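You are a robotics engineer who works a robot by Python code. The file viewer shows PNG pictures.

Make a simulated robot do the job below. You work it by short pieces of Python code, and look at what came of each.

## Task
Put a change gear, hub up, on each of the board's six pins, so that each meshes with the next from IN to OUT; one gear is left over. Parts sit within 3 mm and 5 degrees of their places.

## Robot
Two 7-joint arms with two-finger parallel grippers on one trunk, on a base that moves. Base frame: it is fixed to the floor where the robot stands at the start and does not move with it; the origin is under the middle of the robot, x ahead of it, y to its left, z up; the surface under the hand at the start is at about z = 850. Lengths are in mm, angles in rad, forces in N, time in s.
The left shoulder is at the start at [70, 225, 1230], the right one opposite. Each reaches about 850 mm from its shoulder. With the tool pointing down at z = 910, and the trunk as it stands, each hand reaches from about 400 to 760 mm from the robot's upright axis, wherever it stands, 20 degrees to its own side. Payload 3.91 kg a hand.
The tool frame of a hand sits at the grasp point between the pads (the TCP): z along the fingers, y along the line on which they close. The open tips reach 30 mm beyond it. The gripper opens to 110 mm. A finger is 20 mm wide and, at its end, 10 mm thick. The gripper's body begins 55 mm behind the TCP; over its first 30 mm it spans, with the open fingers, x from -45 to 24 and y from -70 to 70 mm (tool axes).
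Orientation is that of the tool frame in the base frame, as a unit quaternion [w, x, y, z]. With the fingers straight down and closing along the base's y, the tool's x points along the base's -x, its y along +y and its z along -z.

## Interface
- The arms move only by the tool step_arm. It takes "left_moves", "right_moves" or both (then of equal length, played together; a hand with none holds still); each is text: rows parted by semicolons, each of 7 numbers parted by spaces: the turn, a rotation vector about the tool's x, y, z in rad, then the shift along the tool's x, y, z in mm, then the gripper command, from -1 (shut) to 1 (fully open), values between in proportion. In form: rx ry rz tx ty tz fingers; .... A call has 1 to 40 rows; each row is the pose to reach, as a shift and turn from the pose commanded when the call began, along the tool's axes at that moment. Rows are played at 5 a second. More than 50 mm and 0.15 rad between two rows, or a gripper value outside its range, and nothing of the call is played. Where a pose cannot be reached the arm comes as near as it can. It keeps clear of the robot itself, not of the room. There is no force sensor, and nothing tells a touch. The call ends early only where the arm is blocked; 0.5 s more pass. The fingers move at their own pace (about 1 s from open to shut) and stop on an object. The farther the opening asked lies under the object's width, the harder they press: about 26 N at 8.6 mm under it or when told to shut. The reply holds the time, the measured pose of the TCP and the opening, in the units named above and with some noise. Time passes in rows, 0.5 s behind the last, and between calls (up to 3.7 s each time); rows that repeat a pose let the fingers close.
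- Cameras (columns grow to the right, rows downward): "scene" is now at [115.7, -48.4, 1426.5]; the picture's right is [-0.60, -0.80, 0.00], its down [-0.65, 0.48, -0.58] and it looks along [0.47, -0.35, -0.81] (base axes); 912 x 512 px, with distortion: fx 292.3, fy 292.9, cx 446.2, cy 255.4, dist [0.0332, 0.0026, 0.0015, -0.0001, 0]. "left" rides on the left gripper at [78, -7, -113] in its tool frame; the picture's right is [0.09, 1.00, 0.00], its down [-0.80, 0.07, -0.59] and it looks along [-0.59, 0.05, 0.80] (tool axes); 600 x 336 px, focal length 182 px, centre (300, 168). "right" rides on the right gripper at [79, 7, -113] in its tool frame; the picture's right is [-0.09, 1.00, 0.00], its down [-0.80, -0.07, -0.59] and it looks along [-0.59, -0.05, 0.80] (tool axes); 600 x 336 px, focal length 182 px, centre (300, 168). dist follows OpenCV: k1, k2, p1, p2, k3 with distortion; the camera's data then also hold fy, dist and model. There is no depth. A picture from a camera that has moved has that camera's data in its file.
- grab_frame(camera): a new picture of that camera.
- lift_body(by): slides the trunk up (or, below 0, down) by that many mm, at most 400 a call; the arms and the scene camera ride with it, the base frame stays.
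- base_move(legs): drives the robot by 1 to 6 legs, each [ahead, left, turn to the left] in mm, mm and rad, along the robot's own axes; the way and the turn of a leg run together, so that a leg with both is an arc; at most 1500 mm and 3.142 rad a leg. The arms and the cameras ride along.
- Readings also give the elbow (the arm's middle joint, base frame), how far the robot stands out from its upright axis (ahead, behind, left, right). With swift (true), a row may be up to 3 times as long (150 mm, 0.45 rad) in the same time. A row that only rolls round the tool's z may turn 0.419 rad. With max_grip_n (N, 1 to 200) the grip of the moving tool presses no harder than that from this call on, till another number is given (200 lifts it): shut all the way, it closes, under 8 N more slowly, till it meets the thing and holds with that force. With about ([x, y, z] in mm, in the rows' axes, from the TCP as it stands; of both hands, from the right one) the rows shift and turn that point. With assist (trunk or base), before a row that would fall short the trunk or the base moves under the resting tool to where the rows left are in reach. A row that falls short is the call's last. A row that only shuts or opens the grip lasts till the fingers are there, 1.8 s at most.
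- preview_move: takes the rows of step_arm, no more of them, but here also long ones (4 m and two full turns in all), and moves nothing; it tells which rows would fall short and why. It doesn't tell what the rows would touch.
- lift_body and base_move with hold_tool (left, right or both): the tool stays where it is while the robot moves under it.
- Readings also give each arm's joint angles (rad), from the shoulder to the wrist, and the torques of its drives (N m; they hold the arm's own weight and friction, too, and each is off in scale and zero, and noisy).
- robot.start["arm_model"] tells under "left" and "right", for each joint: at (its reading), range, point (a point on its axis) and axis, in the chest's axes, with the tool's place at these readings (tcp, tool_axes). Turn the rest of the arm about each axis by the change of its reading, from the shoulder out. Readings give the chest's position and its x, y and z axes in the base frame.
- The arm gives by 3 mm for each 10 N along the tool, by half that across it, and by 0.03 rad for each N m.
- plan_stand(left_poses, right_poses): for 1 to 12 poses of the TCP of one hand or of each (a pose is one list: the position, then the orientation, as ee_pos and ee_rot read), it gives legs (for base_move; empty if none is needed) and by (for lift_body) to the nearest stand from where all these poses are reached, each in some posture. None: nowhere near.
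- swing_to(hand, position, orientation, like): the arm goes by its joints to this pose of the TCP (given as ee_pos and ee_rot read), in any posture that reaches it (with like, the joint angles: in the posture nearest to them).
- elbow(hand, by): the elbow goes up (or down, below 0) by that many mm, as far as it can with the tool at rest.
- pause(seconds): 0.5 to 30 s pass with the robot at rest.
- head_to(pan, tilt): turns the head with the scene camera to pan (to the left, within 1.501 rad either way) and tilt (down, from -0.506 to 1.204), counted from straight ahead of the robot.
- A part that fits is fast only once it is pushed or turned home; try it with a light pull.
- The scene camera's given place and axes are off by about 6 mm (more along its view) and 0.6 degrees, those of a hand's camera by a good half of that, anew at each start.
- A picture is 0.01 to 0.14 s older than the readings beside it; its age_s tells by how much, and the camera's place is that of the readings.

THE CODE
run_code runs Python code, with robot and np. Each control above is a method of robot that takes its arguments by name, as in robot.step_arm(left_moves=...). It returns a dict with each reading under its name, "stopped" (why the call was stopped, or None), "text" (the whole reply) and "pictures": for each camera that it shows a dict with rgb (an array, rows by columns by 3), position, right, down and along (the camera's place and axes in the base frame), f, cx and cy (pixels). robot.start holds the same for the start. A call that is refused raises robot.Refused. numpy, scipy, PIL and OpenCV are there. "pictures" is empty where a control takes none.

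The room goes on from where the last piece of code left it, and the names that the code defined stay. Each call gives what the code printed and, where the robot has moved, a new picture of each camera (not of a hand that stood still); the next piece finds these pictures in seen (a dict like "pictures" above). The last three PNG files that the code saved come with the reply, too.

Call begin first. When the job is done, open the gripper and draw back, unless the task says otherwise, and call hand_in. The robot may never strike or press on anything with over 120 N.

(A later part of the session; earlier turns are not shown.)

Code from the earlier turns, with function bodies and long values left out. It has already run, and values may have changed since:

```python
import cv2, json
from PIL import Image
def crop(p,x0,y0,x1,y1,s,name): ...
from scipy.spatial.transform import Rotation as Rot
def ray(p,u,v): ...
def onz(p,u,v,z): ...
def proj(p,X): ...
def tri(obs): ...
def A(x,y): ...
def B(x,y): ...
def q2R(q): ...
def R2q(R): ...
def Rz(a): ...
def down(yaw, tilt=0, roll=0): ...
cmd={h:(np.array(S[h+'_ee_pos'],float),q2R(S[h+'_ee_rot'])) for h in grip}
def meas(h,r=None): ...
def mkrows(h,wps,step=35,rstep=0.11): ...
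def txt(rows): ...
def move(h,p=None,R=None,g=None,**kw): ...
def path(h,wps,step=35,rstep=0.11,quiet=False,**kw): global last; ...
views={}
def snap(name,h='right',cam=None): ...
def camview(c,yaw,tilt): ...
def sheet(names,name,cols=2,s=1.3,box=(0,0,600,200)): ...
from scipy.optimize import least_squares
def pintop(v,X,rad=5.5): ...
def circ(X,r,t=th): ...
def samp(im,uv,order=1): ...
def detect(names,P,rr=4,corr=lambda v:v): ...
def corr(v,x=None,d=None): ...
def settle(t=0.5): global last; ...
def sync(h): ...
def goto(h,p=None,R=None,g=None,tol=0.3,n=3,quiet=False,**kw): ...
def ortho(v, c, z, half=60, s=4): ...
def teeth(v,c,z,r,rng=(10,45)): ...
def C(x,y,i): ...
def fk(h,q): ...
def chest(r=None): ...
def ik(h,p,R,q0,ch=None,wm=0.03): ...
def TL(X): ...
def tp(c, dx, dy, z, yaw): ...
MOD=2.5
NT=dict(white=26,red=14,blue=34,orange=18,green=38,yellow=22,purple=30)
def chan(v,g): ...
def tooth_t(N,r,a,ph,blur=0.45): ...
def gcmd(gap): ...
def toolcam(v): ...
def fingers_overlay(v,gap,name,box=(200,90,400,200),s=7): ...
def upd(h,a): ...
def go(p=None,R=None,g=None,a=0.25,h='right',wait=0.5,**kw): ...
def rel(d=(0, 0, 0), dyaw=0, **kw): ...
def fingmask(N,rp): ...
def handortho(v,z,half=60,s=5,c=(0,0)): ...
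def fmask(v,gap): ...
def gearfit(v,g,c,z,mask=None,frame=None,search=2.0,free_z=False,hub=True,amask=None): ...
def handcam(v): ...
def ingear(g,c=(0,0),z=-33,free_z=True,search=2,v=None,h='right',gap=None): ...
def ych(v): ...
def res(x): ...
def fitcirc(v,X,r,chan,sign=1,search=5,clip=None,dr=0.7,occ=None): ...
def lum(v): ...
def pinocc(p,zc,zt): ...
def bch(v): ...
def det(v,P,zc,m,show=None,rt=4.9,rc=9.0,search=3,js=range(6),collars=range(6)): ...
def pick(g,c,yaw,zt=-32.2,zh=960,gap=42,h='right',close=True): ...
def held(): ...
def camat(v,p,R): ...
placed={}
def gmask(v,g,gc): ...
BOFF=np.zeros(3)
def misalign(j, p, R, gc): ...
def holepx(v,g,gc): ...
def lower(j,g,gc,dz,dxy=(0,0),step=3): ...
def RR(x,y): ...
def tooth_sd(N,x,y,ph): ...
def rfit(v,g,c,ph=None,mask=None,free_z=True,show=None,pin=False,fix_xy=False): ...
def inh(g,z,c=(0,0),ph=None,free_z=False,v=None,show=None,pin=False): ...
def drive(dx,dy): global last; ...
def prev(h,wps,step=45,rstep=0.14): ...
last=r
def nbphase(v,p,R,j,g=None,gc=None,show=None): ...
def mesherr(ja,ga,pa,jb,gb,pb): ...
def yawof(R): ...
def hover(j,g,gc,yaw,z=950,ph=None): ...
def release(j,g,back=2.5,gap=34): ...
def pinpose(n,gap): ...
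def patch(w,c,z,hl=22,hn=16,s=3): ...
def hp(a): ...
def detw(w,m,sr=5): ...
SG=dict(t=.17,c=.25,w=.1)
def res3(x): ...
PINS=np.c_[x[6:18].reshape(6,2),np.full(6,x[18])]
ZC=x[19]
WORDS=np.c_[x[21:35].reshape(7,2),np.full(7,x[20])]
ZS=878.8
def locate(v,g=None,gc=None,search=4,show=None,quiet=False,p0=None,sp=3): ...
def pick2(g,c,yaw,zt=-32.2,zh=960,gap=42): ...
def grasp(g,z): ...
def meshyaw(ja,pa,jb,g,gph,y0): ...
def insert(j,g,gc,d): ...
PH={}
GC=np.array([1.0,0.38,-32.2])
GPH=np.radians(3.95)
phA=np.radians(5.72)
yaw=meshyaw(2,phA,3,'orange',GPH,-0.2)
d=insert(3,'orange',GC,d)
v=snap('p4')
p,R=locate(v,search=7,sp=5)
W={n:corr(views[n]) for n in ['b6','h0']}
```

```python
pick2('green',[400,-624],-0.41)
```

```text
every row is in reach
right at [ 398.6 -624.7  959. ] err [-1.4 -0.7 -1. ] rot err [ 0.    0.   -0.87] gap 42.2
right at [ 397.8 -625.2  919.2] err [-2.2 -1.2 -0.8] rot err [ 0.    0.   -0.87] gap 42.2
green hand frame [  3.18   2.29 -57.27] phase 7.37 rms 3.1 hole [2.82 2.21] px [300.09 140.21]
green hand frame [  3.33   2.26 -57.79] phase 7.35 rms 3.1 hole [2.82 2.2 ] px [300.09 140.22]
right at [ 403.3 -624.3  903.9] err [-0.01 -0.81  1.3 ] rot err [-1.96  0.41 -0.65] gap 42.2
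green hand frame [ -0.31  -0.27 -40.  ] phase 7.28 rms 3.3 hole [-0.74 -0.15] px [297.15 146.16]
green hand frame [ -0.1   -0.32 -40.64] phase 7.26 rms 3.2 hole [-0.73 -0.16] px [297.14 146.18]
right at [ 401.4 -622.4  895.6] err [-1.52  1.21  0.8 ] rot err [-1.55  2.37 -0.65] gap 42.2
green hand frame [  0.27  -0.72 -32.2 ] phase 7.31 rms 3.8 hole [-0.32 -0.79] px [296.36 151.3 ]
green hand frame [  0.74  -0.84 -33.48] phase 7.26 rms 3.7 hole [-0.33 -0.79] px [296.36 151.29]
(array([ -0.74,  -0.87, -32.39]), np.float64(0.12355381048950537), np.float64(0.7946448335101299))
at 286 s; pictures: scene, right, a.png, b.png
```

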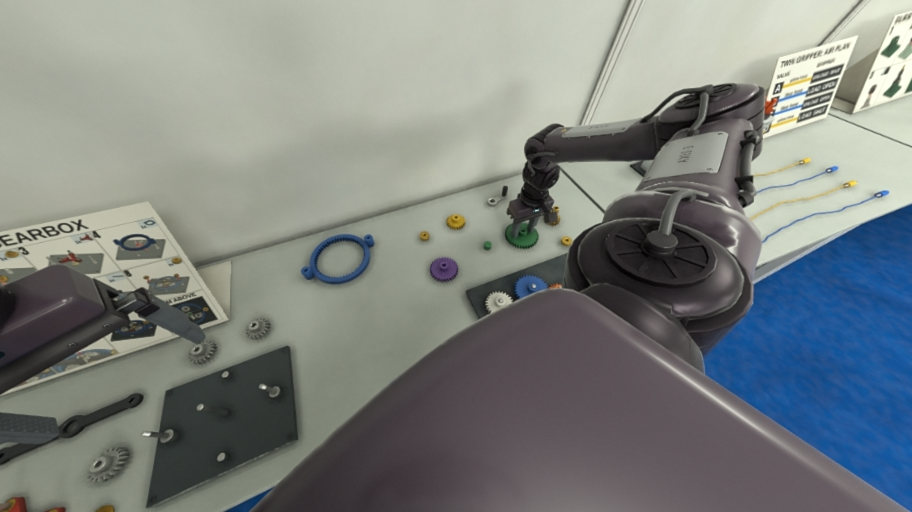

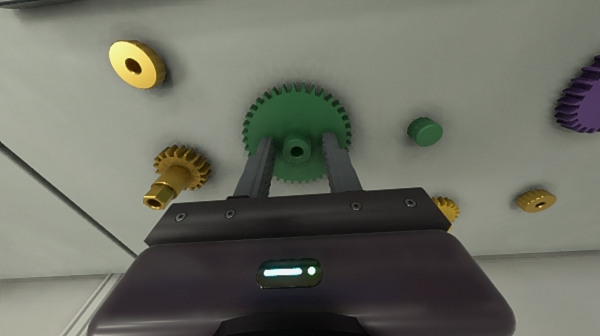

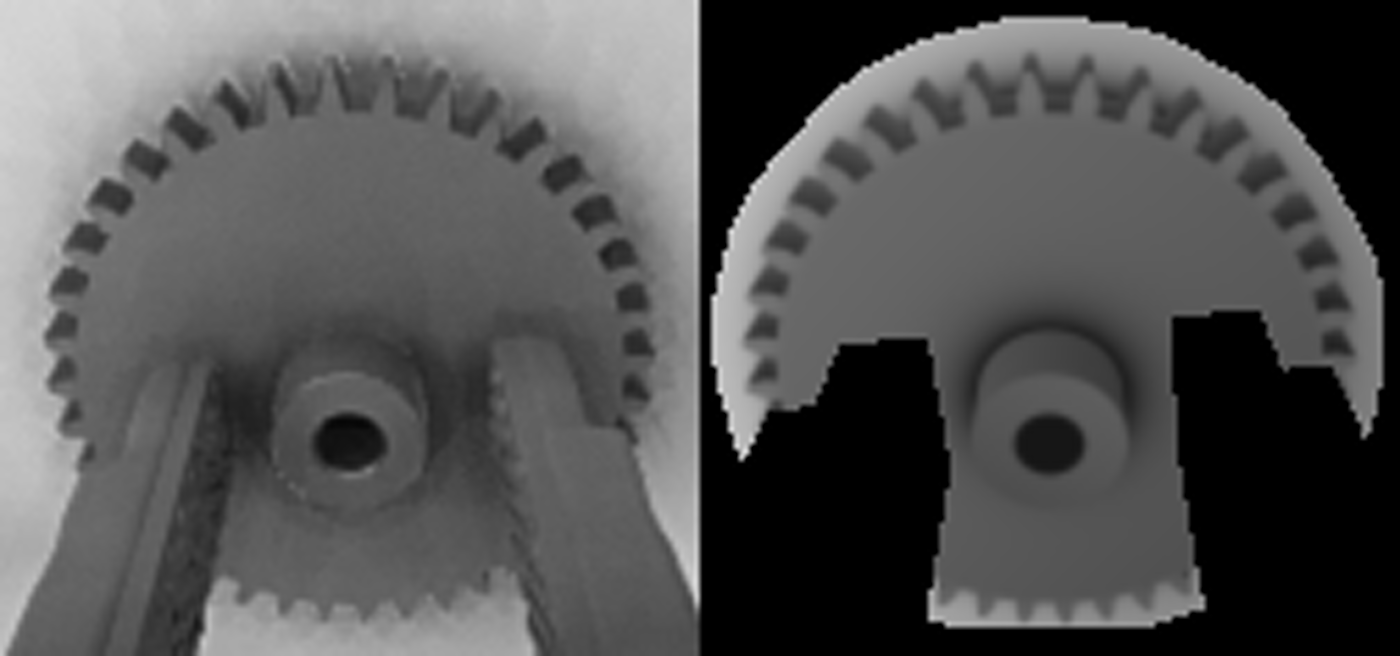

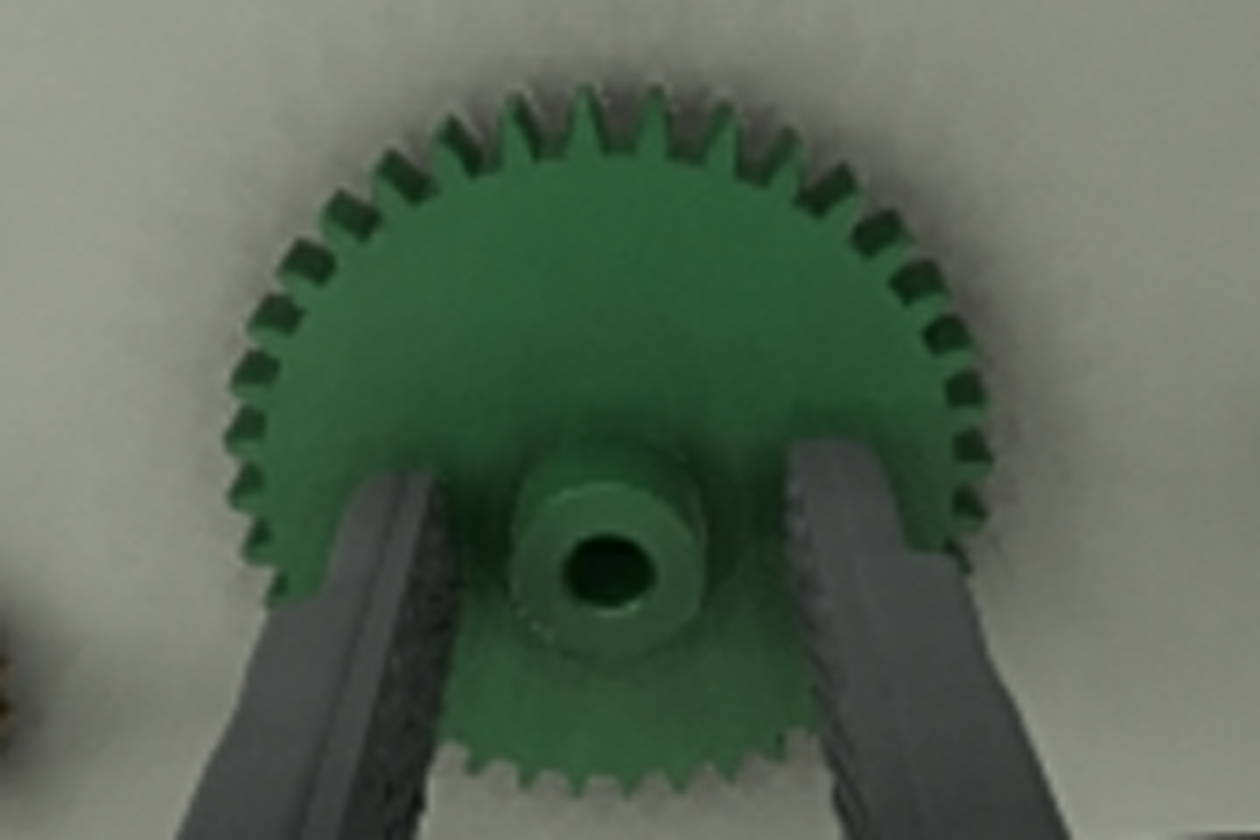

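```python
rel([0,-0.6,-0.3])
GC,GPH=grasp('green',-32.3)
go([PINS[4,0]+55,PINS[4,1]-15,956],down(-0.41),step=10,rstep=0.07);assert held()
v=snap('m5');p,R=locate(v,'green',GC,show='a.png')
cA,phA=nbphase(v,p,R,3,'green',GC);print(holepx(v,'green',GC));inh('green',-32.3,v=v,ph=GPH,free_z=True)
```

```text
right at [ 401.4 -625.2  894.6] err [-1.28 -1.04  0.1 ] rot err [-1.96  0.41 -0.65] gap 42.2
right at [ 402.9 -624.9  895.7] err [ 0.22 -0.74  1.2 ] rot err [-1.55  2.37 -0.65] gap 23.4
green hand frame [ -0.32   0.5  -32.3 ] phase 7.22 rms 3.4 hole [-0.88  0.34] px [297.64 150.56]
green hand frame [  0.03   0.42 -33.33] phase 7.18 rms 3.3 hole [-0.88  0.34] px [297.64 150.57]
right at [ 401.7 -622.8  901.3] err [-0.98  1.36 -1.2 ] rot err [-1.14  4.32 -0.65] gap 23.4
green hand frame [ -0.37   0.49 -32.3 ] phase 7.22 rms 3.3 hole [-0.85  0.38] px [297.69 150.59]
green hand frame [  0.01   0.4  -33.4 ] phase 7.18 rms 3.2 hole [-0.85  0.36] px [297.67 150.59]
right at [ 401.6 -623.5  956.4] err [-1.08  0.66  0.4 ] rot err [-1.14  4.32 -0.65] gap 23.4
green hand frame [ -0.02   0.43 -32.3 ] phase 7.18 rms 3.8 hole [-0.84  0.46] px [297.79 150.59]
right at [ 275.8 -605.1  956.2] err [-0.54 -0.63  0.2 ] rot err [-1.14  4.32 -0.87] gap 23.4
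located [ 275.86 -605.15  956.59] d [-0.45 -0.47  0.49  0.49 -1.81 -3.07] n tctc rms px 0.17
orange on pin 4 offset [0.54 0.04] phase 10.98 rms 6.2
[297.23 150.74]
green hand frame [ -0.39   0.34 -32.51] phase 7.18 rms 4.6 hole [-0.87  0.4 ] px [297.71 150.56]
at 295 s; pictures: scene, right, a.png
```

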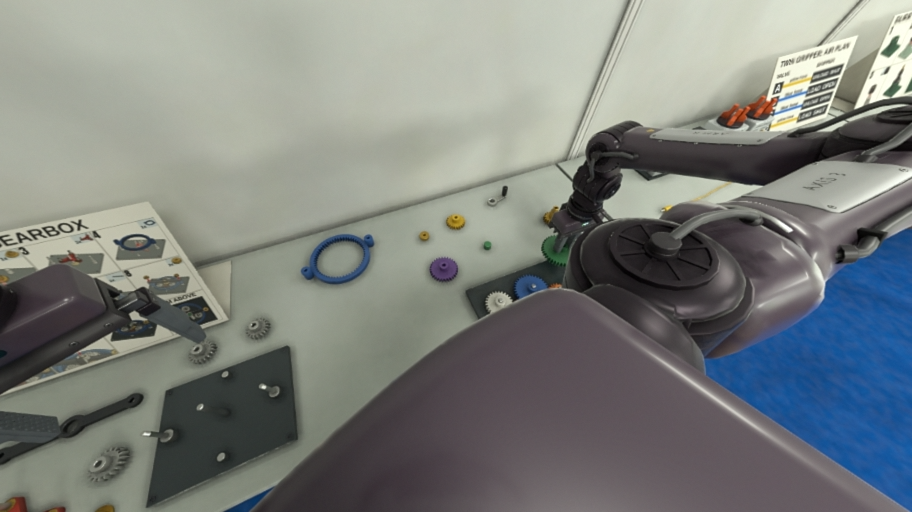

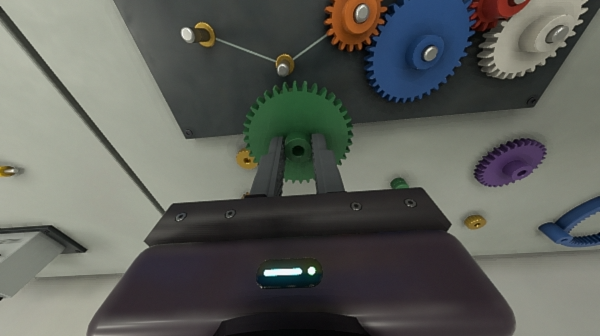

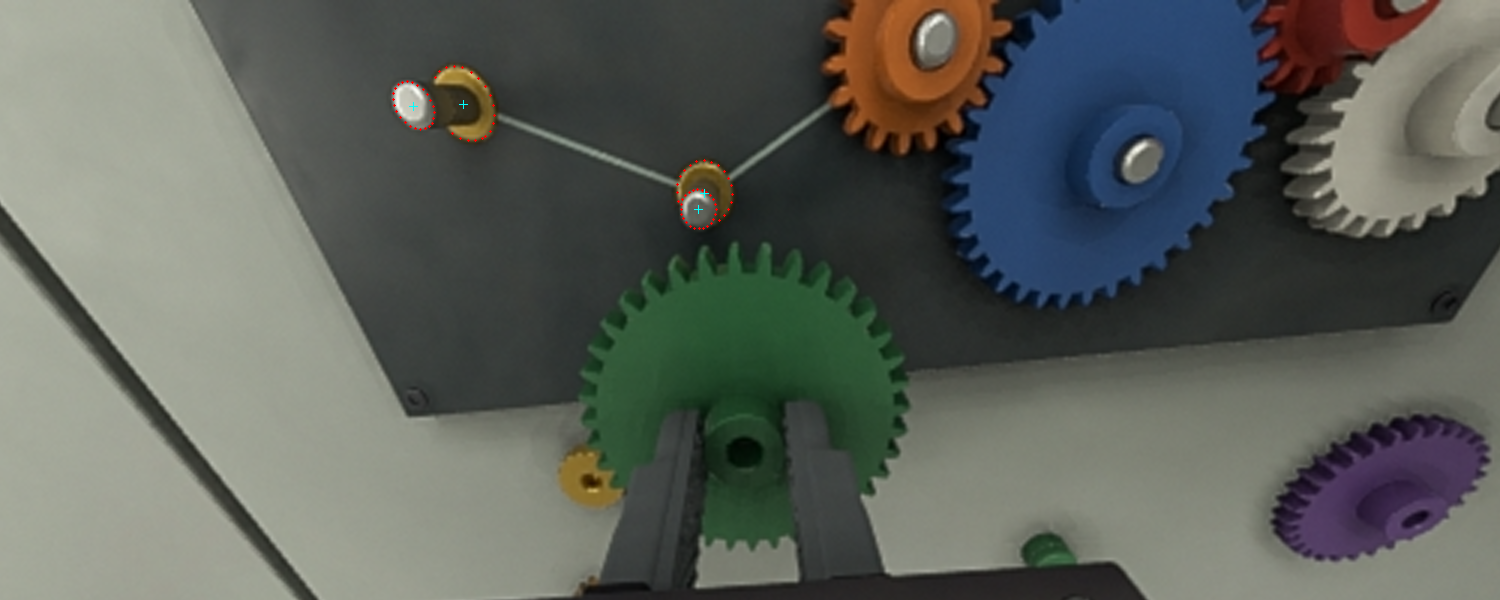

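```python
GC=np.array([-0.3,0.42,-32.5]);GPH=np.radians(7.19);phA=np.radians(11.0)
yaw=meshyaw(3,phA,4,'green',GPH,-0.41);print(yaw)
d,p,R=hover(4,'green',GC,yaw,z=951)
print('mesh err',mesherr(3,'orange',phA,4,'green',GPH+yawof(R)))
assert np.linalg.norm(d[:2])<2 and abs(mesherr(3,'orange',phA,4,'green',GPH+yawof(R)))<0.4
d=insert(4,'green',GC,d)
```

```text
-0.3898396059927892
right at [ 222.  -588.9  951.1] err [0.54 1.07 0.1 ] rot err [-3.92  0.77 -2.6 ] gap 23.4
located [ 221.49 -589.    950.1 ] d [-0.1   0.76 -0.85 -1.83  4.68 -1.09] n tcwwwww rms px 0.12
d [ 0.19 -0.83 -8.24] yaw -0.39158830512963855 hole [297.6  150.59]
mesh err -0.0830632090003478
dz 3.74325339676318 d [-0.09  0.86 -5.14] loc-cmd [-0.09 -0.1  -0.21] meas-cmd [-0.68 -0.82  0.29] hole [297.5  150.66] tq [-0.52, 3.34, 7.3, 0.48] gap 23.4
dz 1 d [ 0.59  0.63 -3.96] loc-cmd [-0.86 -0.58 -0.39] meas-cmd [-2.11 -1.41 -0.11] hole [297.6  150.31] tq [-0.43, 3.25, 7.28, 0.59] gap 23.4
Traceback (most recent call last):
  File "code63", line 7, in <module>
    d=insert(4,'green',GC,d)
  File "code56", line 9, in insert
    assert np.linalg.norm(d[:2])<0.8
           ^^^^^^^^^^^^^^^^^^^^^^^^^
AssertionError
at 300 s; pictures: scene, right, a.png
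```

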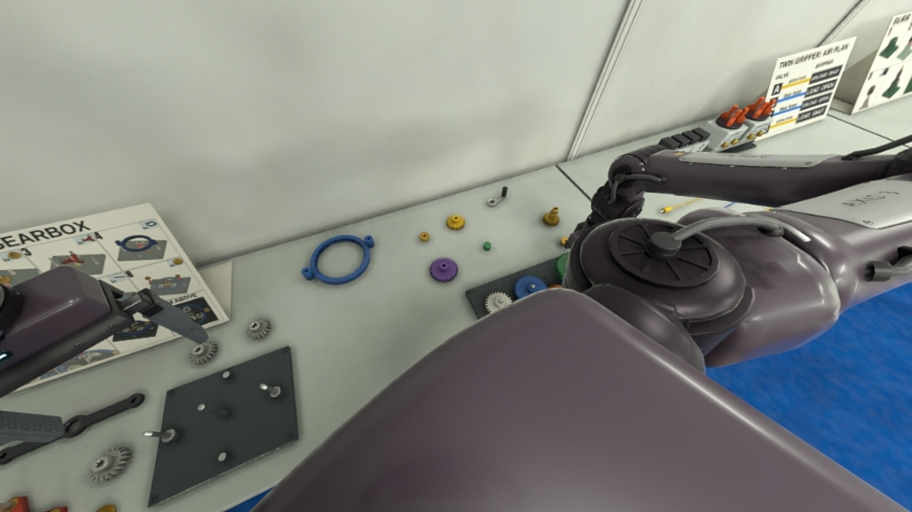

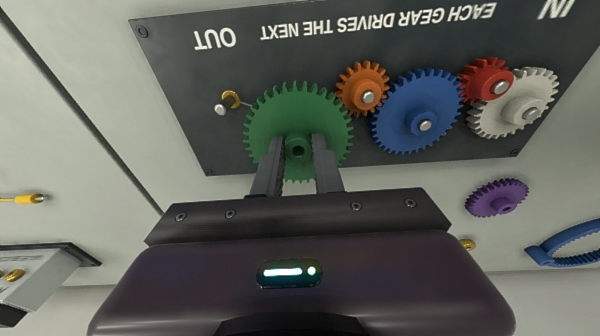

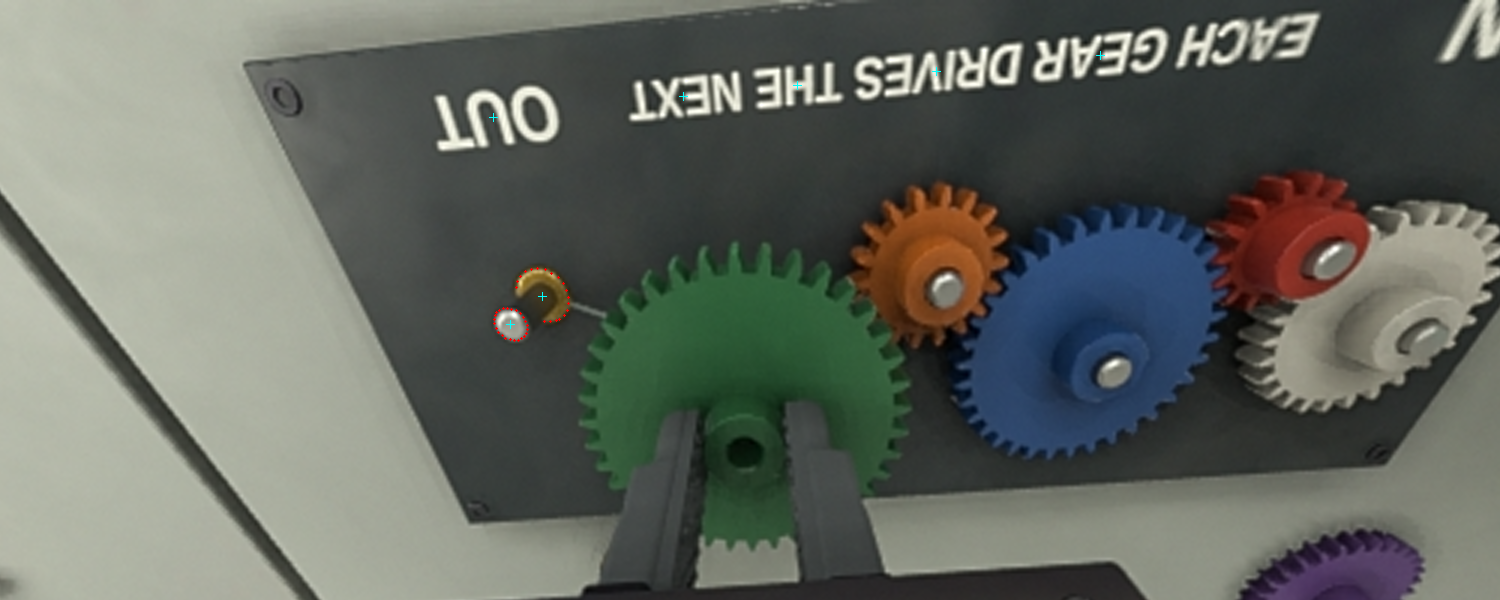

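```python
def trim(j,g,gc,d,tol=0.45):
    for i in range(5):
        if np.linalg.norm(d[:2])<tol:break
        d,e0=lower(j,g,gc,0.2,d[:2]*0.6)
    return d
d=trim(4,'green',GC,np.array([0.59,0.63,-3.96]))
def descend(j,g,gc):
    v=snap('t');p,R=locate(v,g,gc);e0=p-cmd['right'][0]
    for dz in [2.5,2.5,2.5,4,5,4,2.5,2.5,3,3,2,1.5,1.5,1.5,1.5]:
        d,e=lower(j,g,gc,dz)
        if e[2]-e0[2]>1.6:print('held up at',d[2]);break
    crop(views['t'],200,70,400,190,7,'b.png');return d
assert np.linalg.norm(d[:2])<0.7
d=descend(4,'green',GC)
```

```text
dz 0.2 d [ 0.57  0.62 -3.92] loc-cmd [-1.19 -0.96 -0.23] meas-cmd [-2.46 -1.79  0.09] hole [297.53 150.74] tq [-0.45, 3.47, 7.32, 0.53] gap 23.4
dz 0.2 d [ 0.08 -0.57 -3.33] loc-cmd [-0.88 -0.13 -0.63] meas-cmd [-0.7  -0.36  0.09] hole [297.68 150.59] tq [-0.41, 3.18, 7.25, 0.53] gap 23.4
dz 0.2 d [-0.33 -0.07 -2.78] loc-cmd [-0.53 -0.29 -0.98] meas-cmd [-0.85  0.38  0.59] hole [297.15 150.44] tq [-0.4, 3.25, 7.28, 0.63] gap 23.4
located [ 221.91 -589.77  944.64] d [-0.54 -0.29 -0.97 -1.46  2.74 -1.52] n tcwwwww rms px 0.13
dz 2.5 d [-0.42 -0.05 -1.05] loc-cmd [-0.41 -0.29 -0.21] meas-cmd [-0.85 -0.42 -0.61] hole [297.45 150.46] tq [-0.67, 3.7, 7.2, 0.66] gap 23.4
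dz 2.5 d [-0.29  0.25  1.91] loc-cmd [-0.69 -0.63 -0.66] meas-cmd [-1.05 -0.22 -0.81] hole [297.63 150.41] tq [-0.31, 3.24, 7.41, 0.53] gap 23.4
dz 2.5 d [ 0.08 -0.13  4.38] loc-cmd [-1.07 -0.26 -0.63] meas-cmd [-0.15 -1.02 -0.31] hole [297.53 150.61] tq [-0.45, 3.42, 7.19, 0.58] gap 23.4
dz 4 d [-0.28 -0.14  8.23] loc-cmd [-0.64 -0.21 -0.48] meas-cmd [-0.95 -0.12  0.09] hole [297.6  150.44] tq [-0.36, 3.64, 6.85, 1.11] gap 23.4
dz 5 d [-0.33  0.01 12.5 ] loc-cmd [-0.59 -0.36  0.24] meas-cmd [-0.45 -1.52  1.49] hole [297.53 150.34] tq [-0.41, 3.47, 7.07, 0.51] gap 23.4
dz 4 d [ 0.14  0.01 16.93] loc-cmd [-1.17 -0.37 -0.18] meas-cmd [-0.45 -0.72  0.39] hole [297.68 150.39] tq [-0.34, 3.35, 6.21, 1.02] gap 23.4
dz 2.5 d [ 0.21  0.19 20.24] loc-cmd [-1.23 -0.56 -0.99] meas-cmd [-1.05 -0.32 -0.81] hole [297.58 150.34] tq [-0.2, 2.95, 7.15, 0.56] gap 23.4
dz 2.5 d [ 0.17  0.06 22.68] loc-cmd [-1.2  -0.4  -0.93] meas-cmd [ 0.45 -0.82 -1.61] hole [297.65 149.99] tq [-0.44, 3.92, 6.61, 0.95] gap 23.4
dz 3 d [-0.05  0.24 25.05] loc-cmd [-0.94 -0.61 -0.31] meas-cmd [-0.25 -0.42  0.39] hole [297.63 150.14] tq [-0.02, 3.63, 6.93, 0.57] gap 23.4
dz 3 d [ 0.11  0.04 28.58] loc-cmd [-1.11 -0.4  -0.83] meas-cmd [-1.95 -0.12 -0.01] hole [297.63 151.26] tq [-0.39, 3.88, 6.53, 0.86] gap 23.4
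dz 2 d [-0.26 -0.03 29.88] loc-cmd [-0.73 -0.31 -0.13] meas-cmd [-0.85 -1.02 -1.11] hole [297.5  151.84] tq [0.4, 2.39, 7.1, 1.28] gap 23.4
dz 1.5 d [-0.14 -0.05 31.06] loc-cmd [-0.86 -0.28  0.19] meas-cmd [-0.95  0.88  1.09] hole [297.08 153.46] tq [-0.21, 3.65, 6.24, 1.43] gap 23.4
dz 1.5 d [-0.14 -0.07 30.98] loc-cmd [-0.86 -0.29  1.77] meas-cmd [-0.95  0.78  2.49] hole [297.25 153.29] tq [-0.31, 2.49, 5.28, 0.7] gap 23.4
held up at 30.981774131782913
at 316 s; pictures: scene, right, b.png
```

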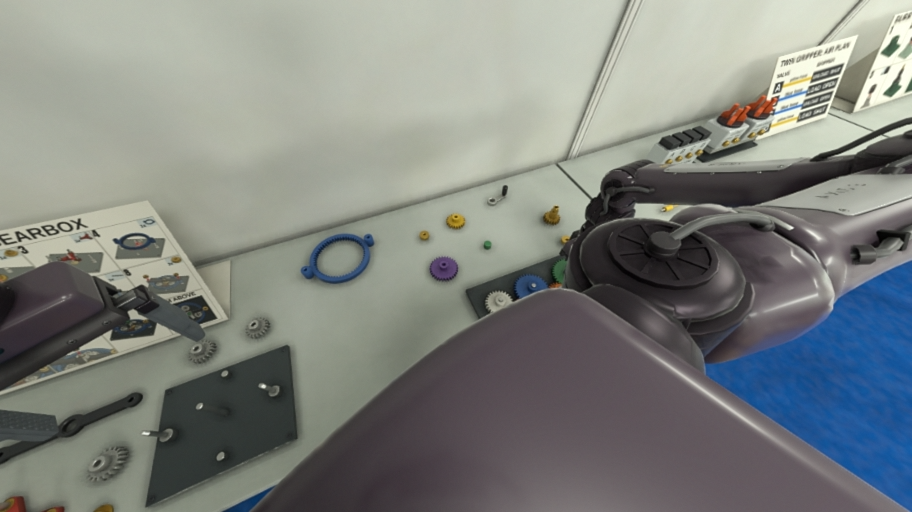

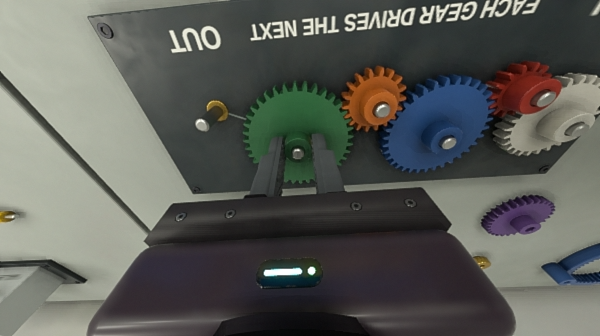

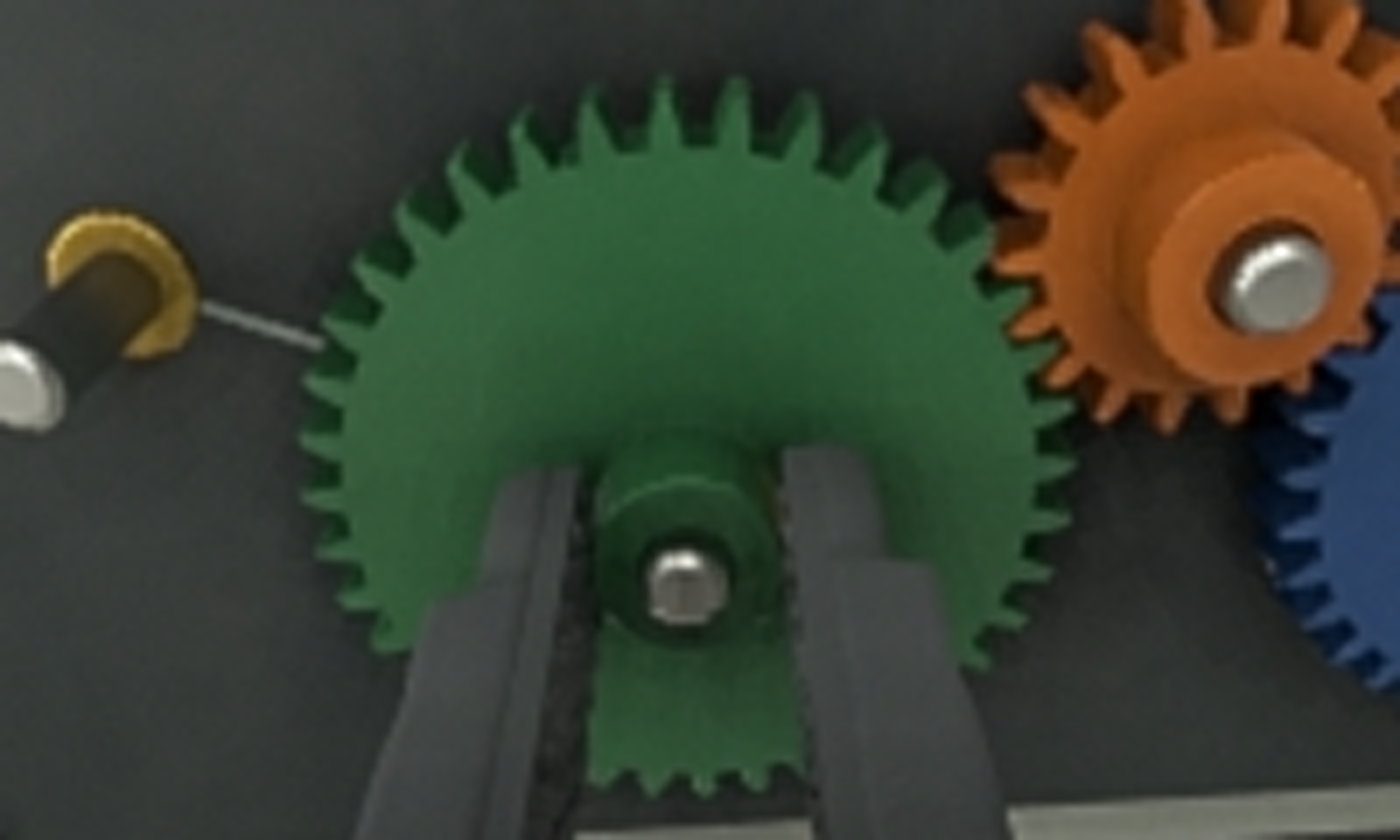

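```python
release(4,'green',back=2.2)
pick2('yellow',[578,-524],-0.41)
print(last['right_joint angles'])
```

```text
right at [ 222.  -589.1  911.7] err [-0.45  0.38  0.39] rot err [-2.06  2.44 -3.91] gap 34.4
right at [ 221.9 -588.7  949.2] err [-0.55  0.78  0.89] rot err [-2.06  2.44 -3.91] gap 34.4
every row is in reach
right at [ 576.3 -524.4  963. ] err [-1.7 -0.4  3. ] rot err [-1.55  2.36 -2.83] gap 42.3
right at [ 577.  -523.7  921.2] err [-1.   0.3  1.2] rot err [-1.14  4.32 -2.83] gap 42.3
yellow hand frame [  0.63  -0.09 -57.48] phase 7.48 rms 4.3 hole [ 0.18 -0.11] px [297.42 137.84]
yellow hand frame [  1.09  -0.13 -58.53] phase 7.48 rms 4.3 hole [ 0.17 -0.12] px [297.42 137.84]
right at [ 577.5 -523.7  903.3] err [-0.93  0.69  0.7 ] rot err [1.2  3.33 1.79] gap 42.3
yellow hand frame [  0.84  -0.39 -40.  ] phase 7.68 rms 4.7 hole [ 0.2  -0.24] px [297.15 147.11]
yellow hand frame [  1.63  -0.5  -41.76] phase 7.66 rms 4.6 hole [ 0.22 -0.24] px [297.15 147.13]
right at [ 579.3 -524.4  894.8] err [0.26 0.69 0.  ] rot err [-1.16  1.77 -0.16] gap 42.3
yellow hand frame [  0.1   -0.38 -32.2 ] phase 7.47 rms 5.5 hole [-0.4  -0.57] px [296.61 151.2 ]
yellow hand frame [  0.83  -0.47 -33.74] phase 7.46 rms 5.5 hole [-0.42 -0.58] px [296.6  151.18]
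(array([ -4.38,   0.1 , -27.37]), np.float64(0.1312207714417437), np.float64(0.7351280396029909))
[1.344, 0.942, -1.881, 0.892, -1.093, 0.192, 2.007]
at 330 s; pictures: scene, right, a.png, b.png
```

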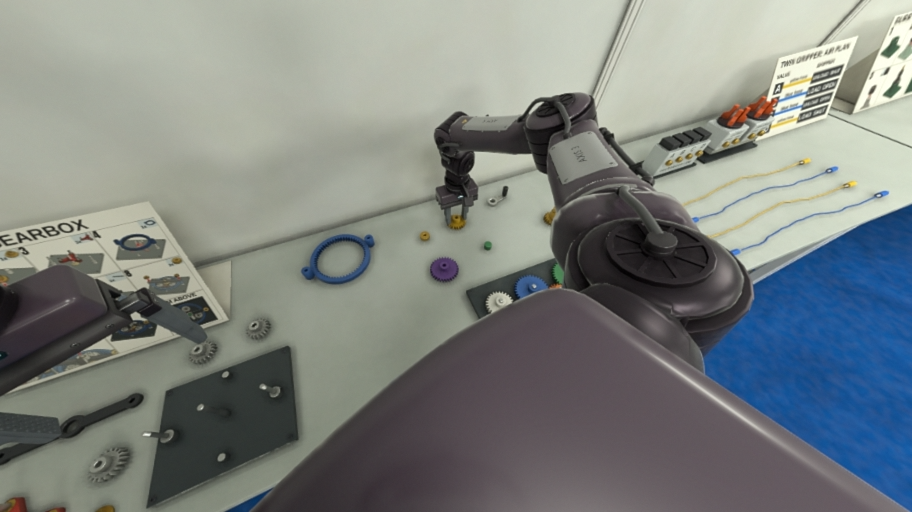

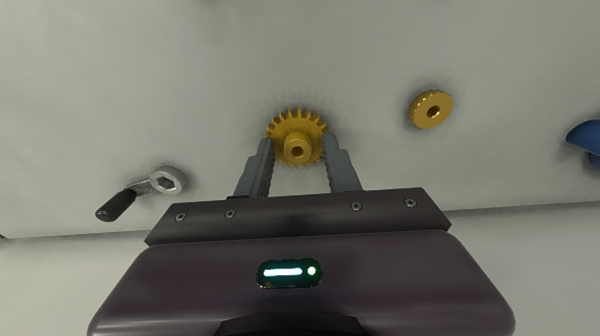

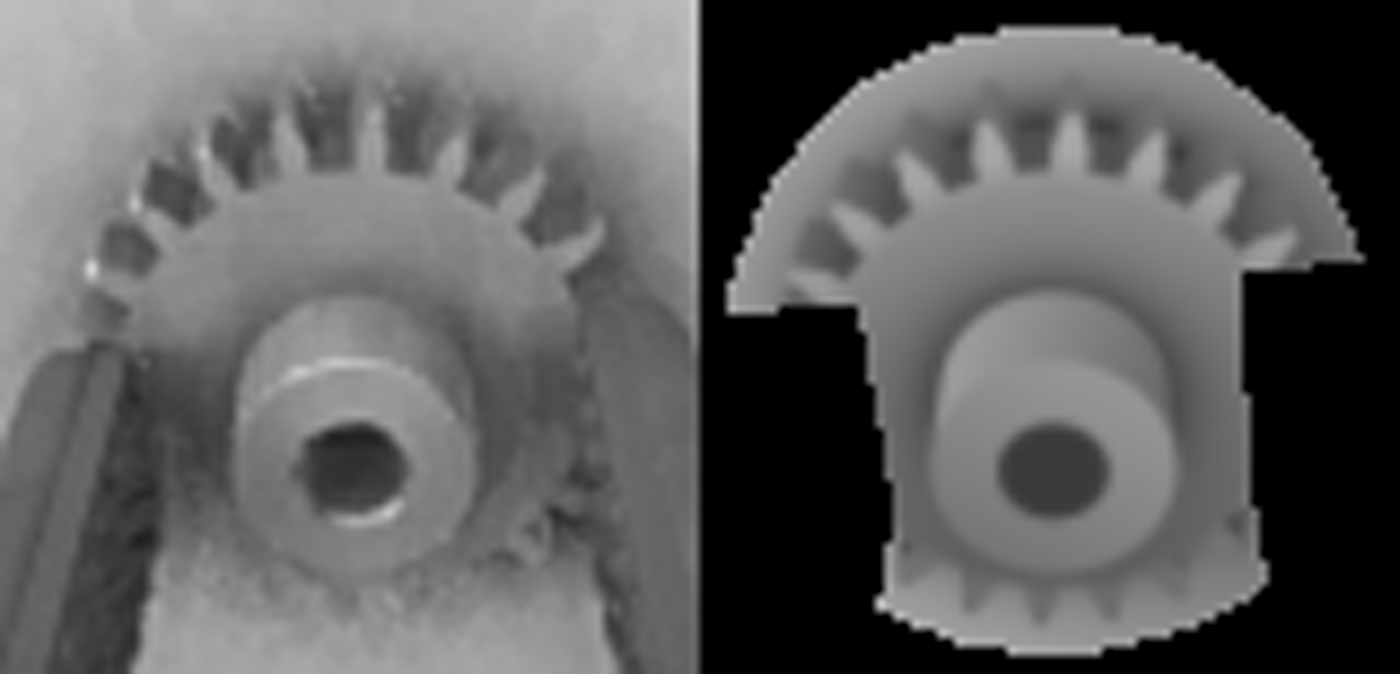

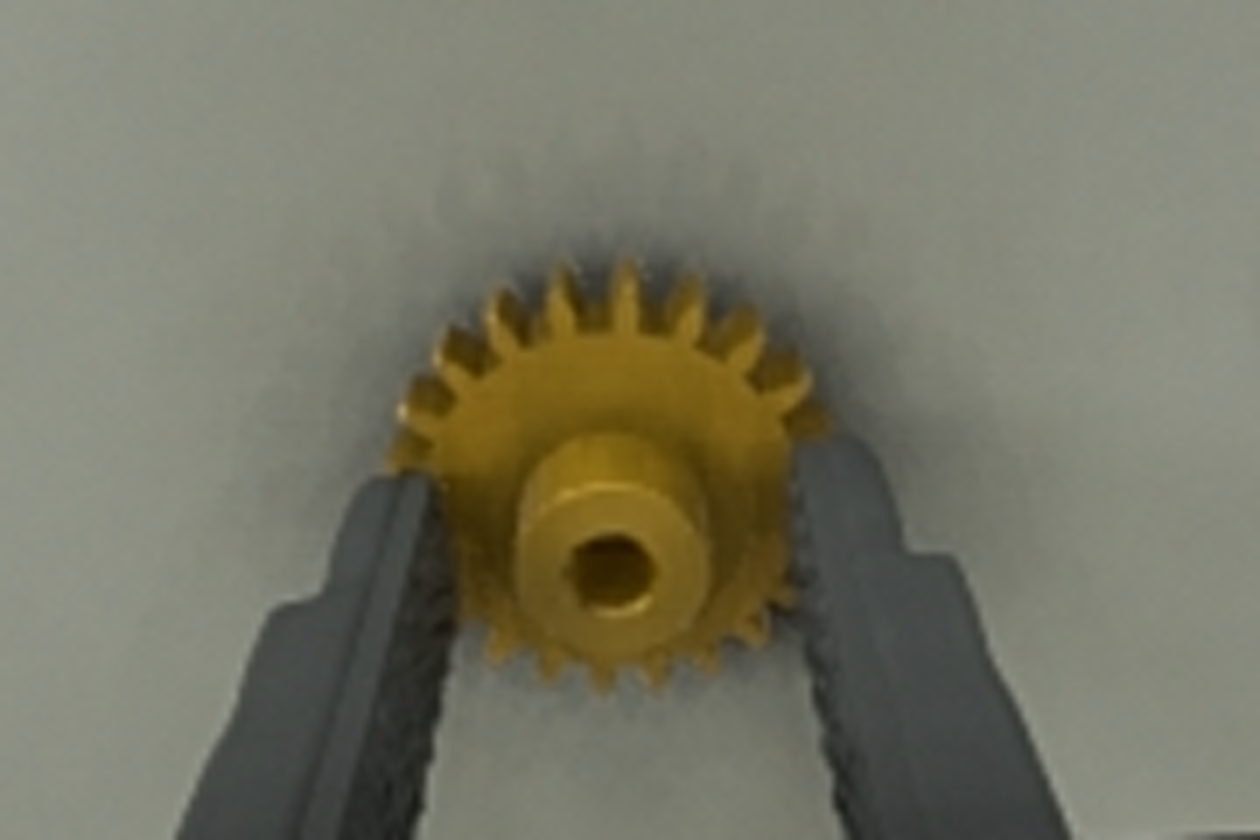

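```python
GC,GPH=grasp('yellow',-32.3)
go([380,-600,956],down(-0.41),step=10);assert held()
go([PINS[5,0]+42,PINS[5,1]-18,956],down(-0.41),step=10,rstep=0.07);assert held()
v=snap('m6');p,R=locate(v,'yellow',GC,show='a.png')
cA,phA=nbphase(v,p,R,4,'yellow',GC);print(holepx(v,'yellow',GC));inh('yellow',-32.3,v=v,ph=GPH,free_z=True)
```

```text
right at [ 579.8 -523.9  895. ] err [0.76 1.19 0.2 ] rot err [-3.53  0.22 -0.16] gap 22.9
yellow hand frame [ -0.03   0.35 -32.3 ] phase 7.73 rms 4.8 hole [-0.55  0.14] px [297.44 150.91]
yellow hand frame [  0.42   0.3  -33.31] phase 7.70 rms 4.8 hole [-0.54  0.15] px [297.45 150.92]
right at [ 578.3 -524.1  902.9] err [-0.75  0.98  0.1 ] rot err [-1.57 -0.18 -0.16] gap 22.9
yellow hand frame [ -0.01   0.31 -32.3 ] phase 7.72 rms 4.5 hole [-0.55  0.12] px [297.41 150.91]
yellow hand frame [  0.27   0.28 -32.92] phase 7.71 rms 4.5 hole [-0.55  0.11] px [297.4  150.92]
right at [ 579.2 -523.9  955.9] err [ 0.15  1.18 -0.1 ] rot err [-1.57 -0.18 -0.16] gap 22.9
yellow hand frame [  0.07   0.34 -32.3 ] phase 7.62 rms 4.6 hole [-0.51  0.39] px [297.74 150.94]
right at [ 378.6 -601.   955.7] err [-1.4 -1.  -0.3] rot err [-1.96  0.41 -0.87] gap 22.9
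right at [ 208.4 -658.4  954.1] err [-0.1   0.19 -1.9 ] rot err [-1.55  2.37 -0.87] gap 22.9
located [ 209.19 -658.72  954.83] d [ 0.79  0.29 -0.85  0.11 -1.03 -0.05] n tc rms px 0.23
green on pin 5 offset [0.71 0.13] phase 3.63 rms 5.2
[297.38 151.04]
yellow hand frame [ -0.2    0.31 -31.89] phase 7.66 rms 5.8 hole [-0.51  0.32] px [297.66 150.94]
at 345 s; pictures: scene, right, a.png
```

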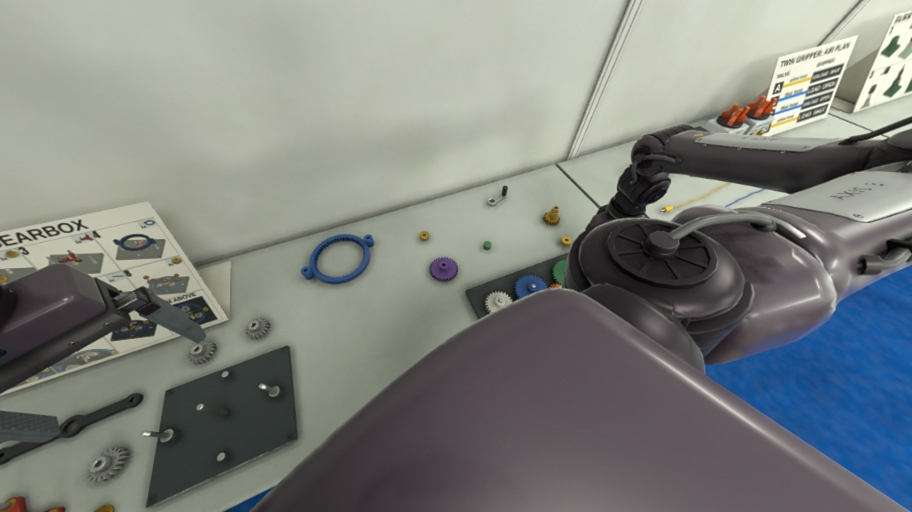

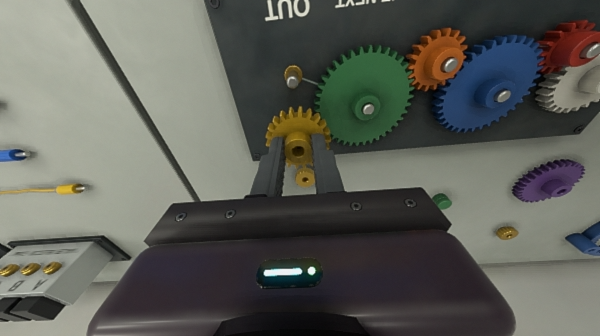

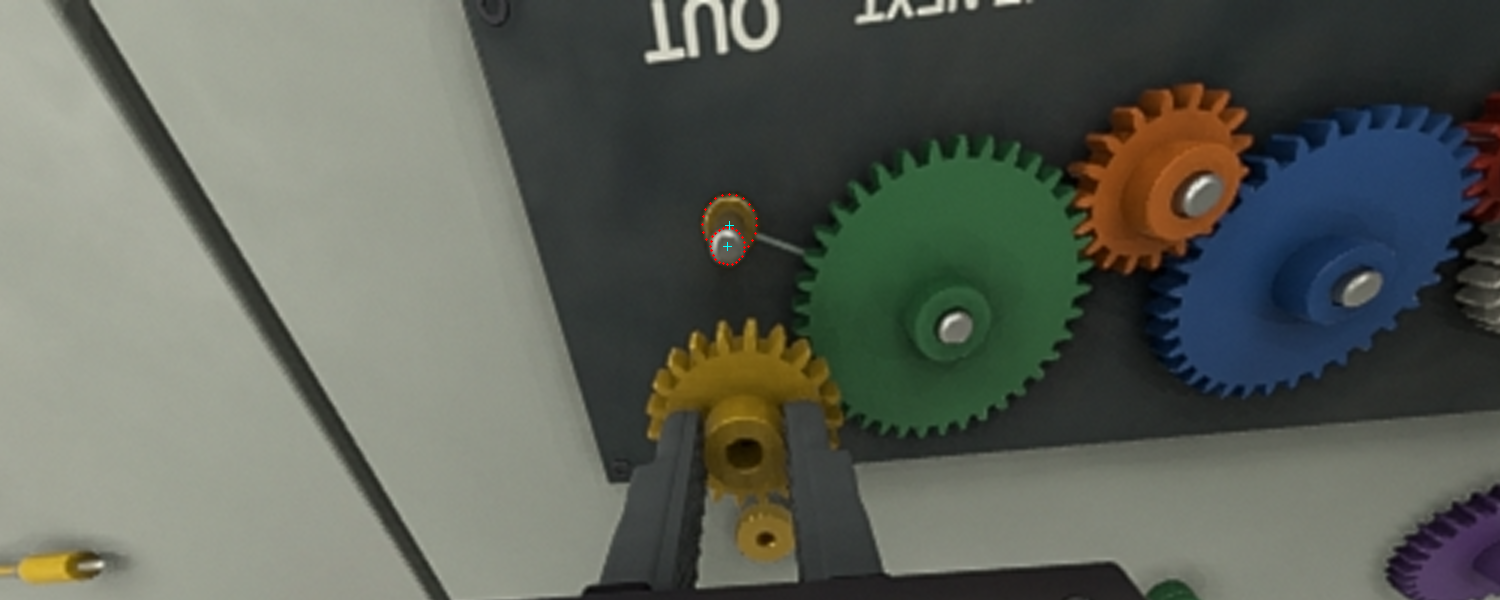

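```python
SG['p']=0.25
def detp(w,m,search):
    out=[];ch=np.sqrt(np.clip(w['rgb'].min(2).astype(float),35,150))
    for j,gg in placed.items():
        if gg=='white':continue
        e=proj(w,circ(PINS[j],6))
        if e[:,0].min()<60 or e[:,0].max()>540 or e[:,1].min()<3 or e[:,1].max()>186 or samp(m.astype(float),e).max()>0:continue
        c,s,e=fitcirc(w,PINS[j],4.9,ch,search=search,clip=2.5);out.append((j,'p',c,s))
    return out
def locate(v,g=None,gc=None,search=4,show=None,quiet=False,p0=None,sp=3):
    pc,Rc=v['cmd'];pc=pc+BOFF if p0 is None else p0
    m=gmask(v,g,gc);p,R=pc,Rc;js=[j for j in range(6) if j not in placed]
    for it in range(2):
        w=camat(v,p,R);sh=cv2.resize(v['rgb'],None,fx=3,fy=3,interpolation=cv2.INTER_CUBIC)
        m2=m.copy()
        for j,gg in placed.items():
            P=np.vstack([circ(np.r_[PINS[j,:2],z],MOD*NT[gg]/2+3) for z in(ZS,ZS-12)]+[circ(PINS[j],13)])
            cv2.fillConvexPoly(m2,cv2.convexHull(np.round(proj(w,P)).astype(np.int32)),1)
        ob=det(w,PINS,ZC,m2,sh,rc=9.05,search=search if it==0 else 1.5,js=js)+detw(w,m2,max(5,int(search)))+detp(w,m,search if it==0 else 1.5)
        X=np.array([WORDS[j] if k=='w' else [*PINS[j,:2],ZC if k=='c' else PINS[j,2]] for j,k,c,s in ob]);U=np.array([o[2] for o in ob]);sg=np.array([SG[o[1]] for o in ob])
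        def f(y):
            w=camat(v,pc+y[:3],Rot.from_rotvec(y[3:]/1000).as_matrix()@Rc)
            return np.r_[((proj(w,X)-U)/sg[:,None]).ravel(),y[:3]/sp,y[3:]/[2.5,2.5,4]]
        s=least_squares(f,np.zeros(6),loss='soft_l1');y=s.x
        p,R=pc+y[:3],Rot.from_rotvec(y[3:]/1000).as_matrix()@Rc
    if not quiet:print('located',p,'d',y,'n',''.join(o[1] for o in ob),'rms px %.2f'%np.sqrt(np.mean((f(y)[:2*len(ob)].reshape(-1,2)*sg[:,None])**2)))
    for o in ob:cv2.drawMarker(sh,tuple(np.round((o[2]+.5)*3-.5).astype(int)),(0,255,255),cv2.MARKER_CROSS,8,1)
    if show:Image.fromarray(sh[:600,150:1650]).save(show)
    return p,R
GC=np.array([-0.05,0.33,-32.3]);GPH=np.radians(7.68);phA=np.radians(3.67)
yaw=meshyaw(4,phA,5,'yellow',GPH,-0.35);print(yaw)
d,p,R=hover(5,'yellow',GC,yaw,z=951)
print('mesh err',mesherr(4,'green',phA,5,'yellow',GPH+yawof(R)))
assert np.linalg.norm(d[:2])<2
d,e0=lower(5,'yellow',GC,-d[2]-4.5,d[:2]*0.7)
d=trim(5,'yellow',GC,d)
```

```text
-0.3403382632683621
right at [ 167.7 -640.3  949.8] err [ 1.26  0.62 -1.2 ] rot err [-1.02 -5.91  2.81] gap 22.9
located [ 167.75 -640.08  949.5 ] d [ 1.02  0.65 -1.25 -0.14 -2.09  3.34] n wwwwwwppp rms px 0.10
d [-1.47 -0.82 -7.85] yaw -0.33630196951529456 hole [297.25 150.8 ]
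mesh err 0.11099807820935492
dz 3.3481178926173243 d [-0.71  0.18 -3.84] loc-cmd [ 1.36  0.16 -1.91] meas-cmd [ 0.    0.81 -1.7 ] hole [297.28 151.  ] tq [-2.38, 3.98, 7.13, -0.18] gap 22.9
dz 0.2 d [-0.09 -0.23 -3.9 ] loc-cmd [ 1.16  0.5  -1.65] meas-cmd [-0.08  1.1  -1.6 ] hole [297.28 150.97] tq [-2.42, 3.29, 7.19, -0.18] gap 22.9
at 350 s; pictures: scene, right, a.png
```

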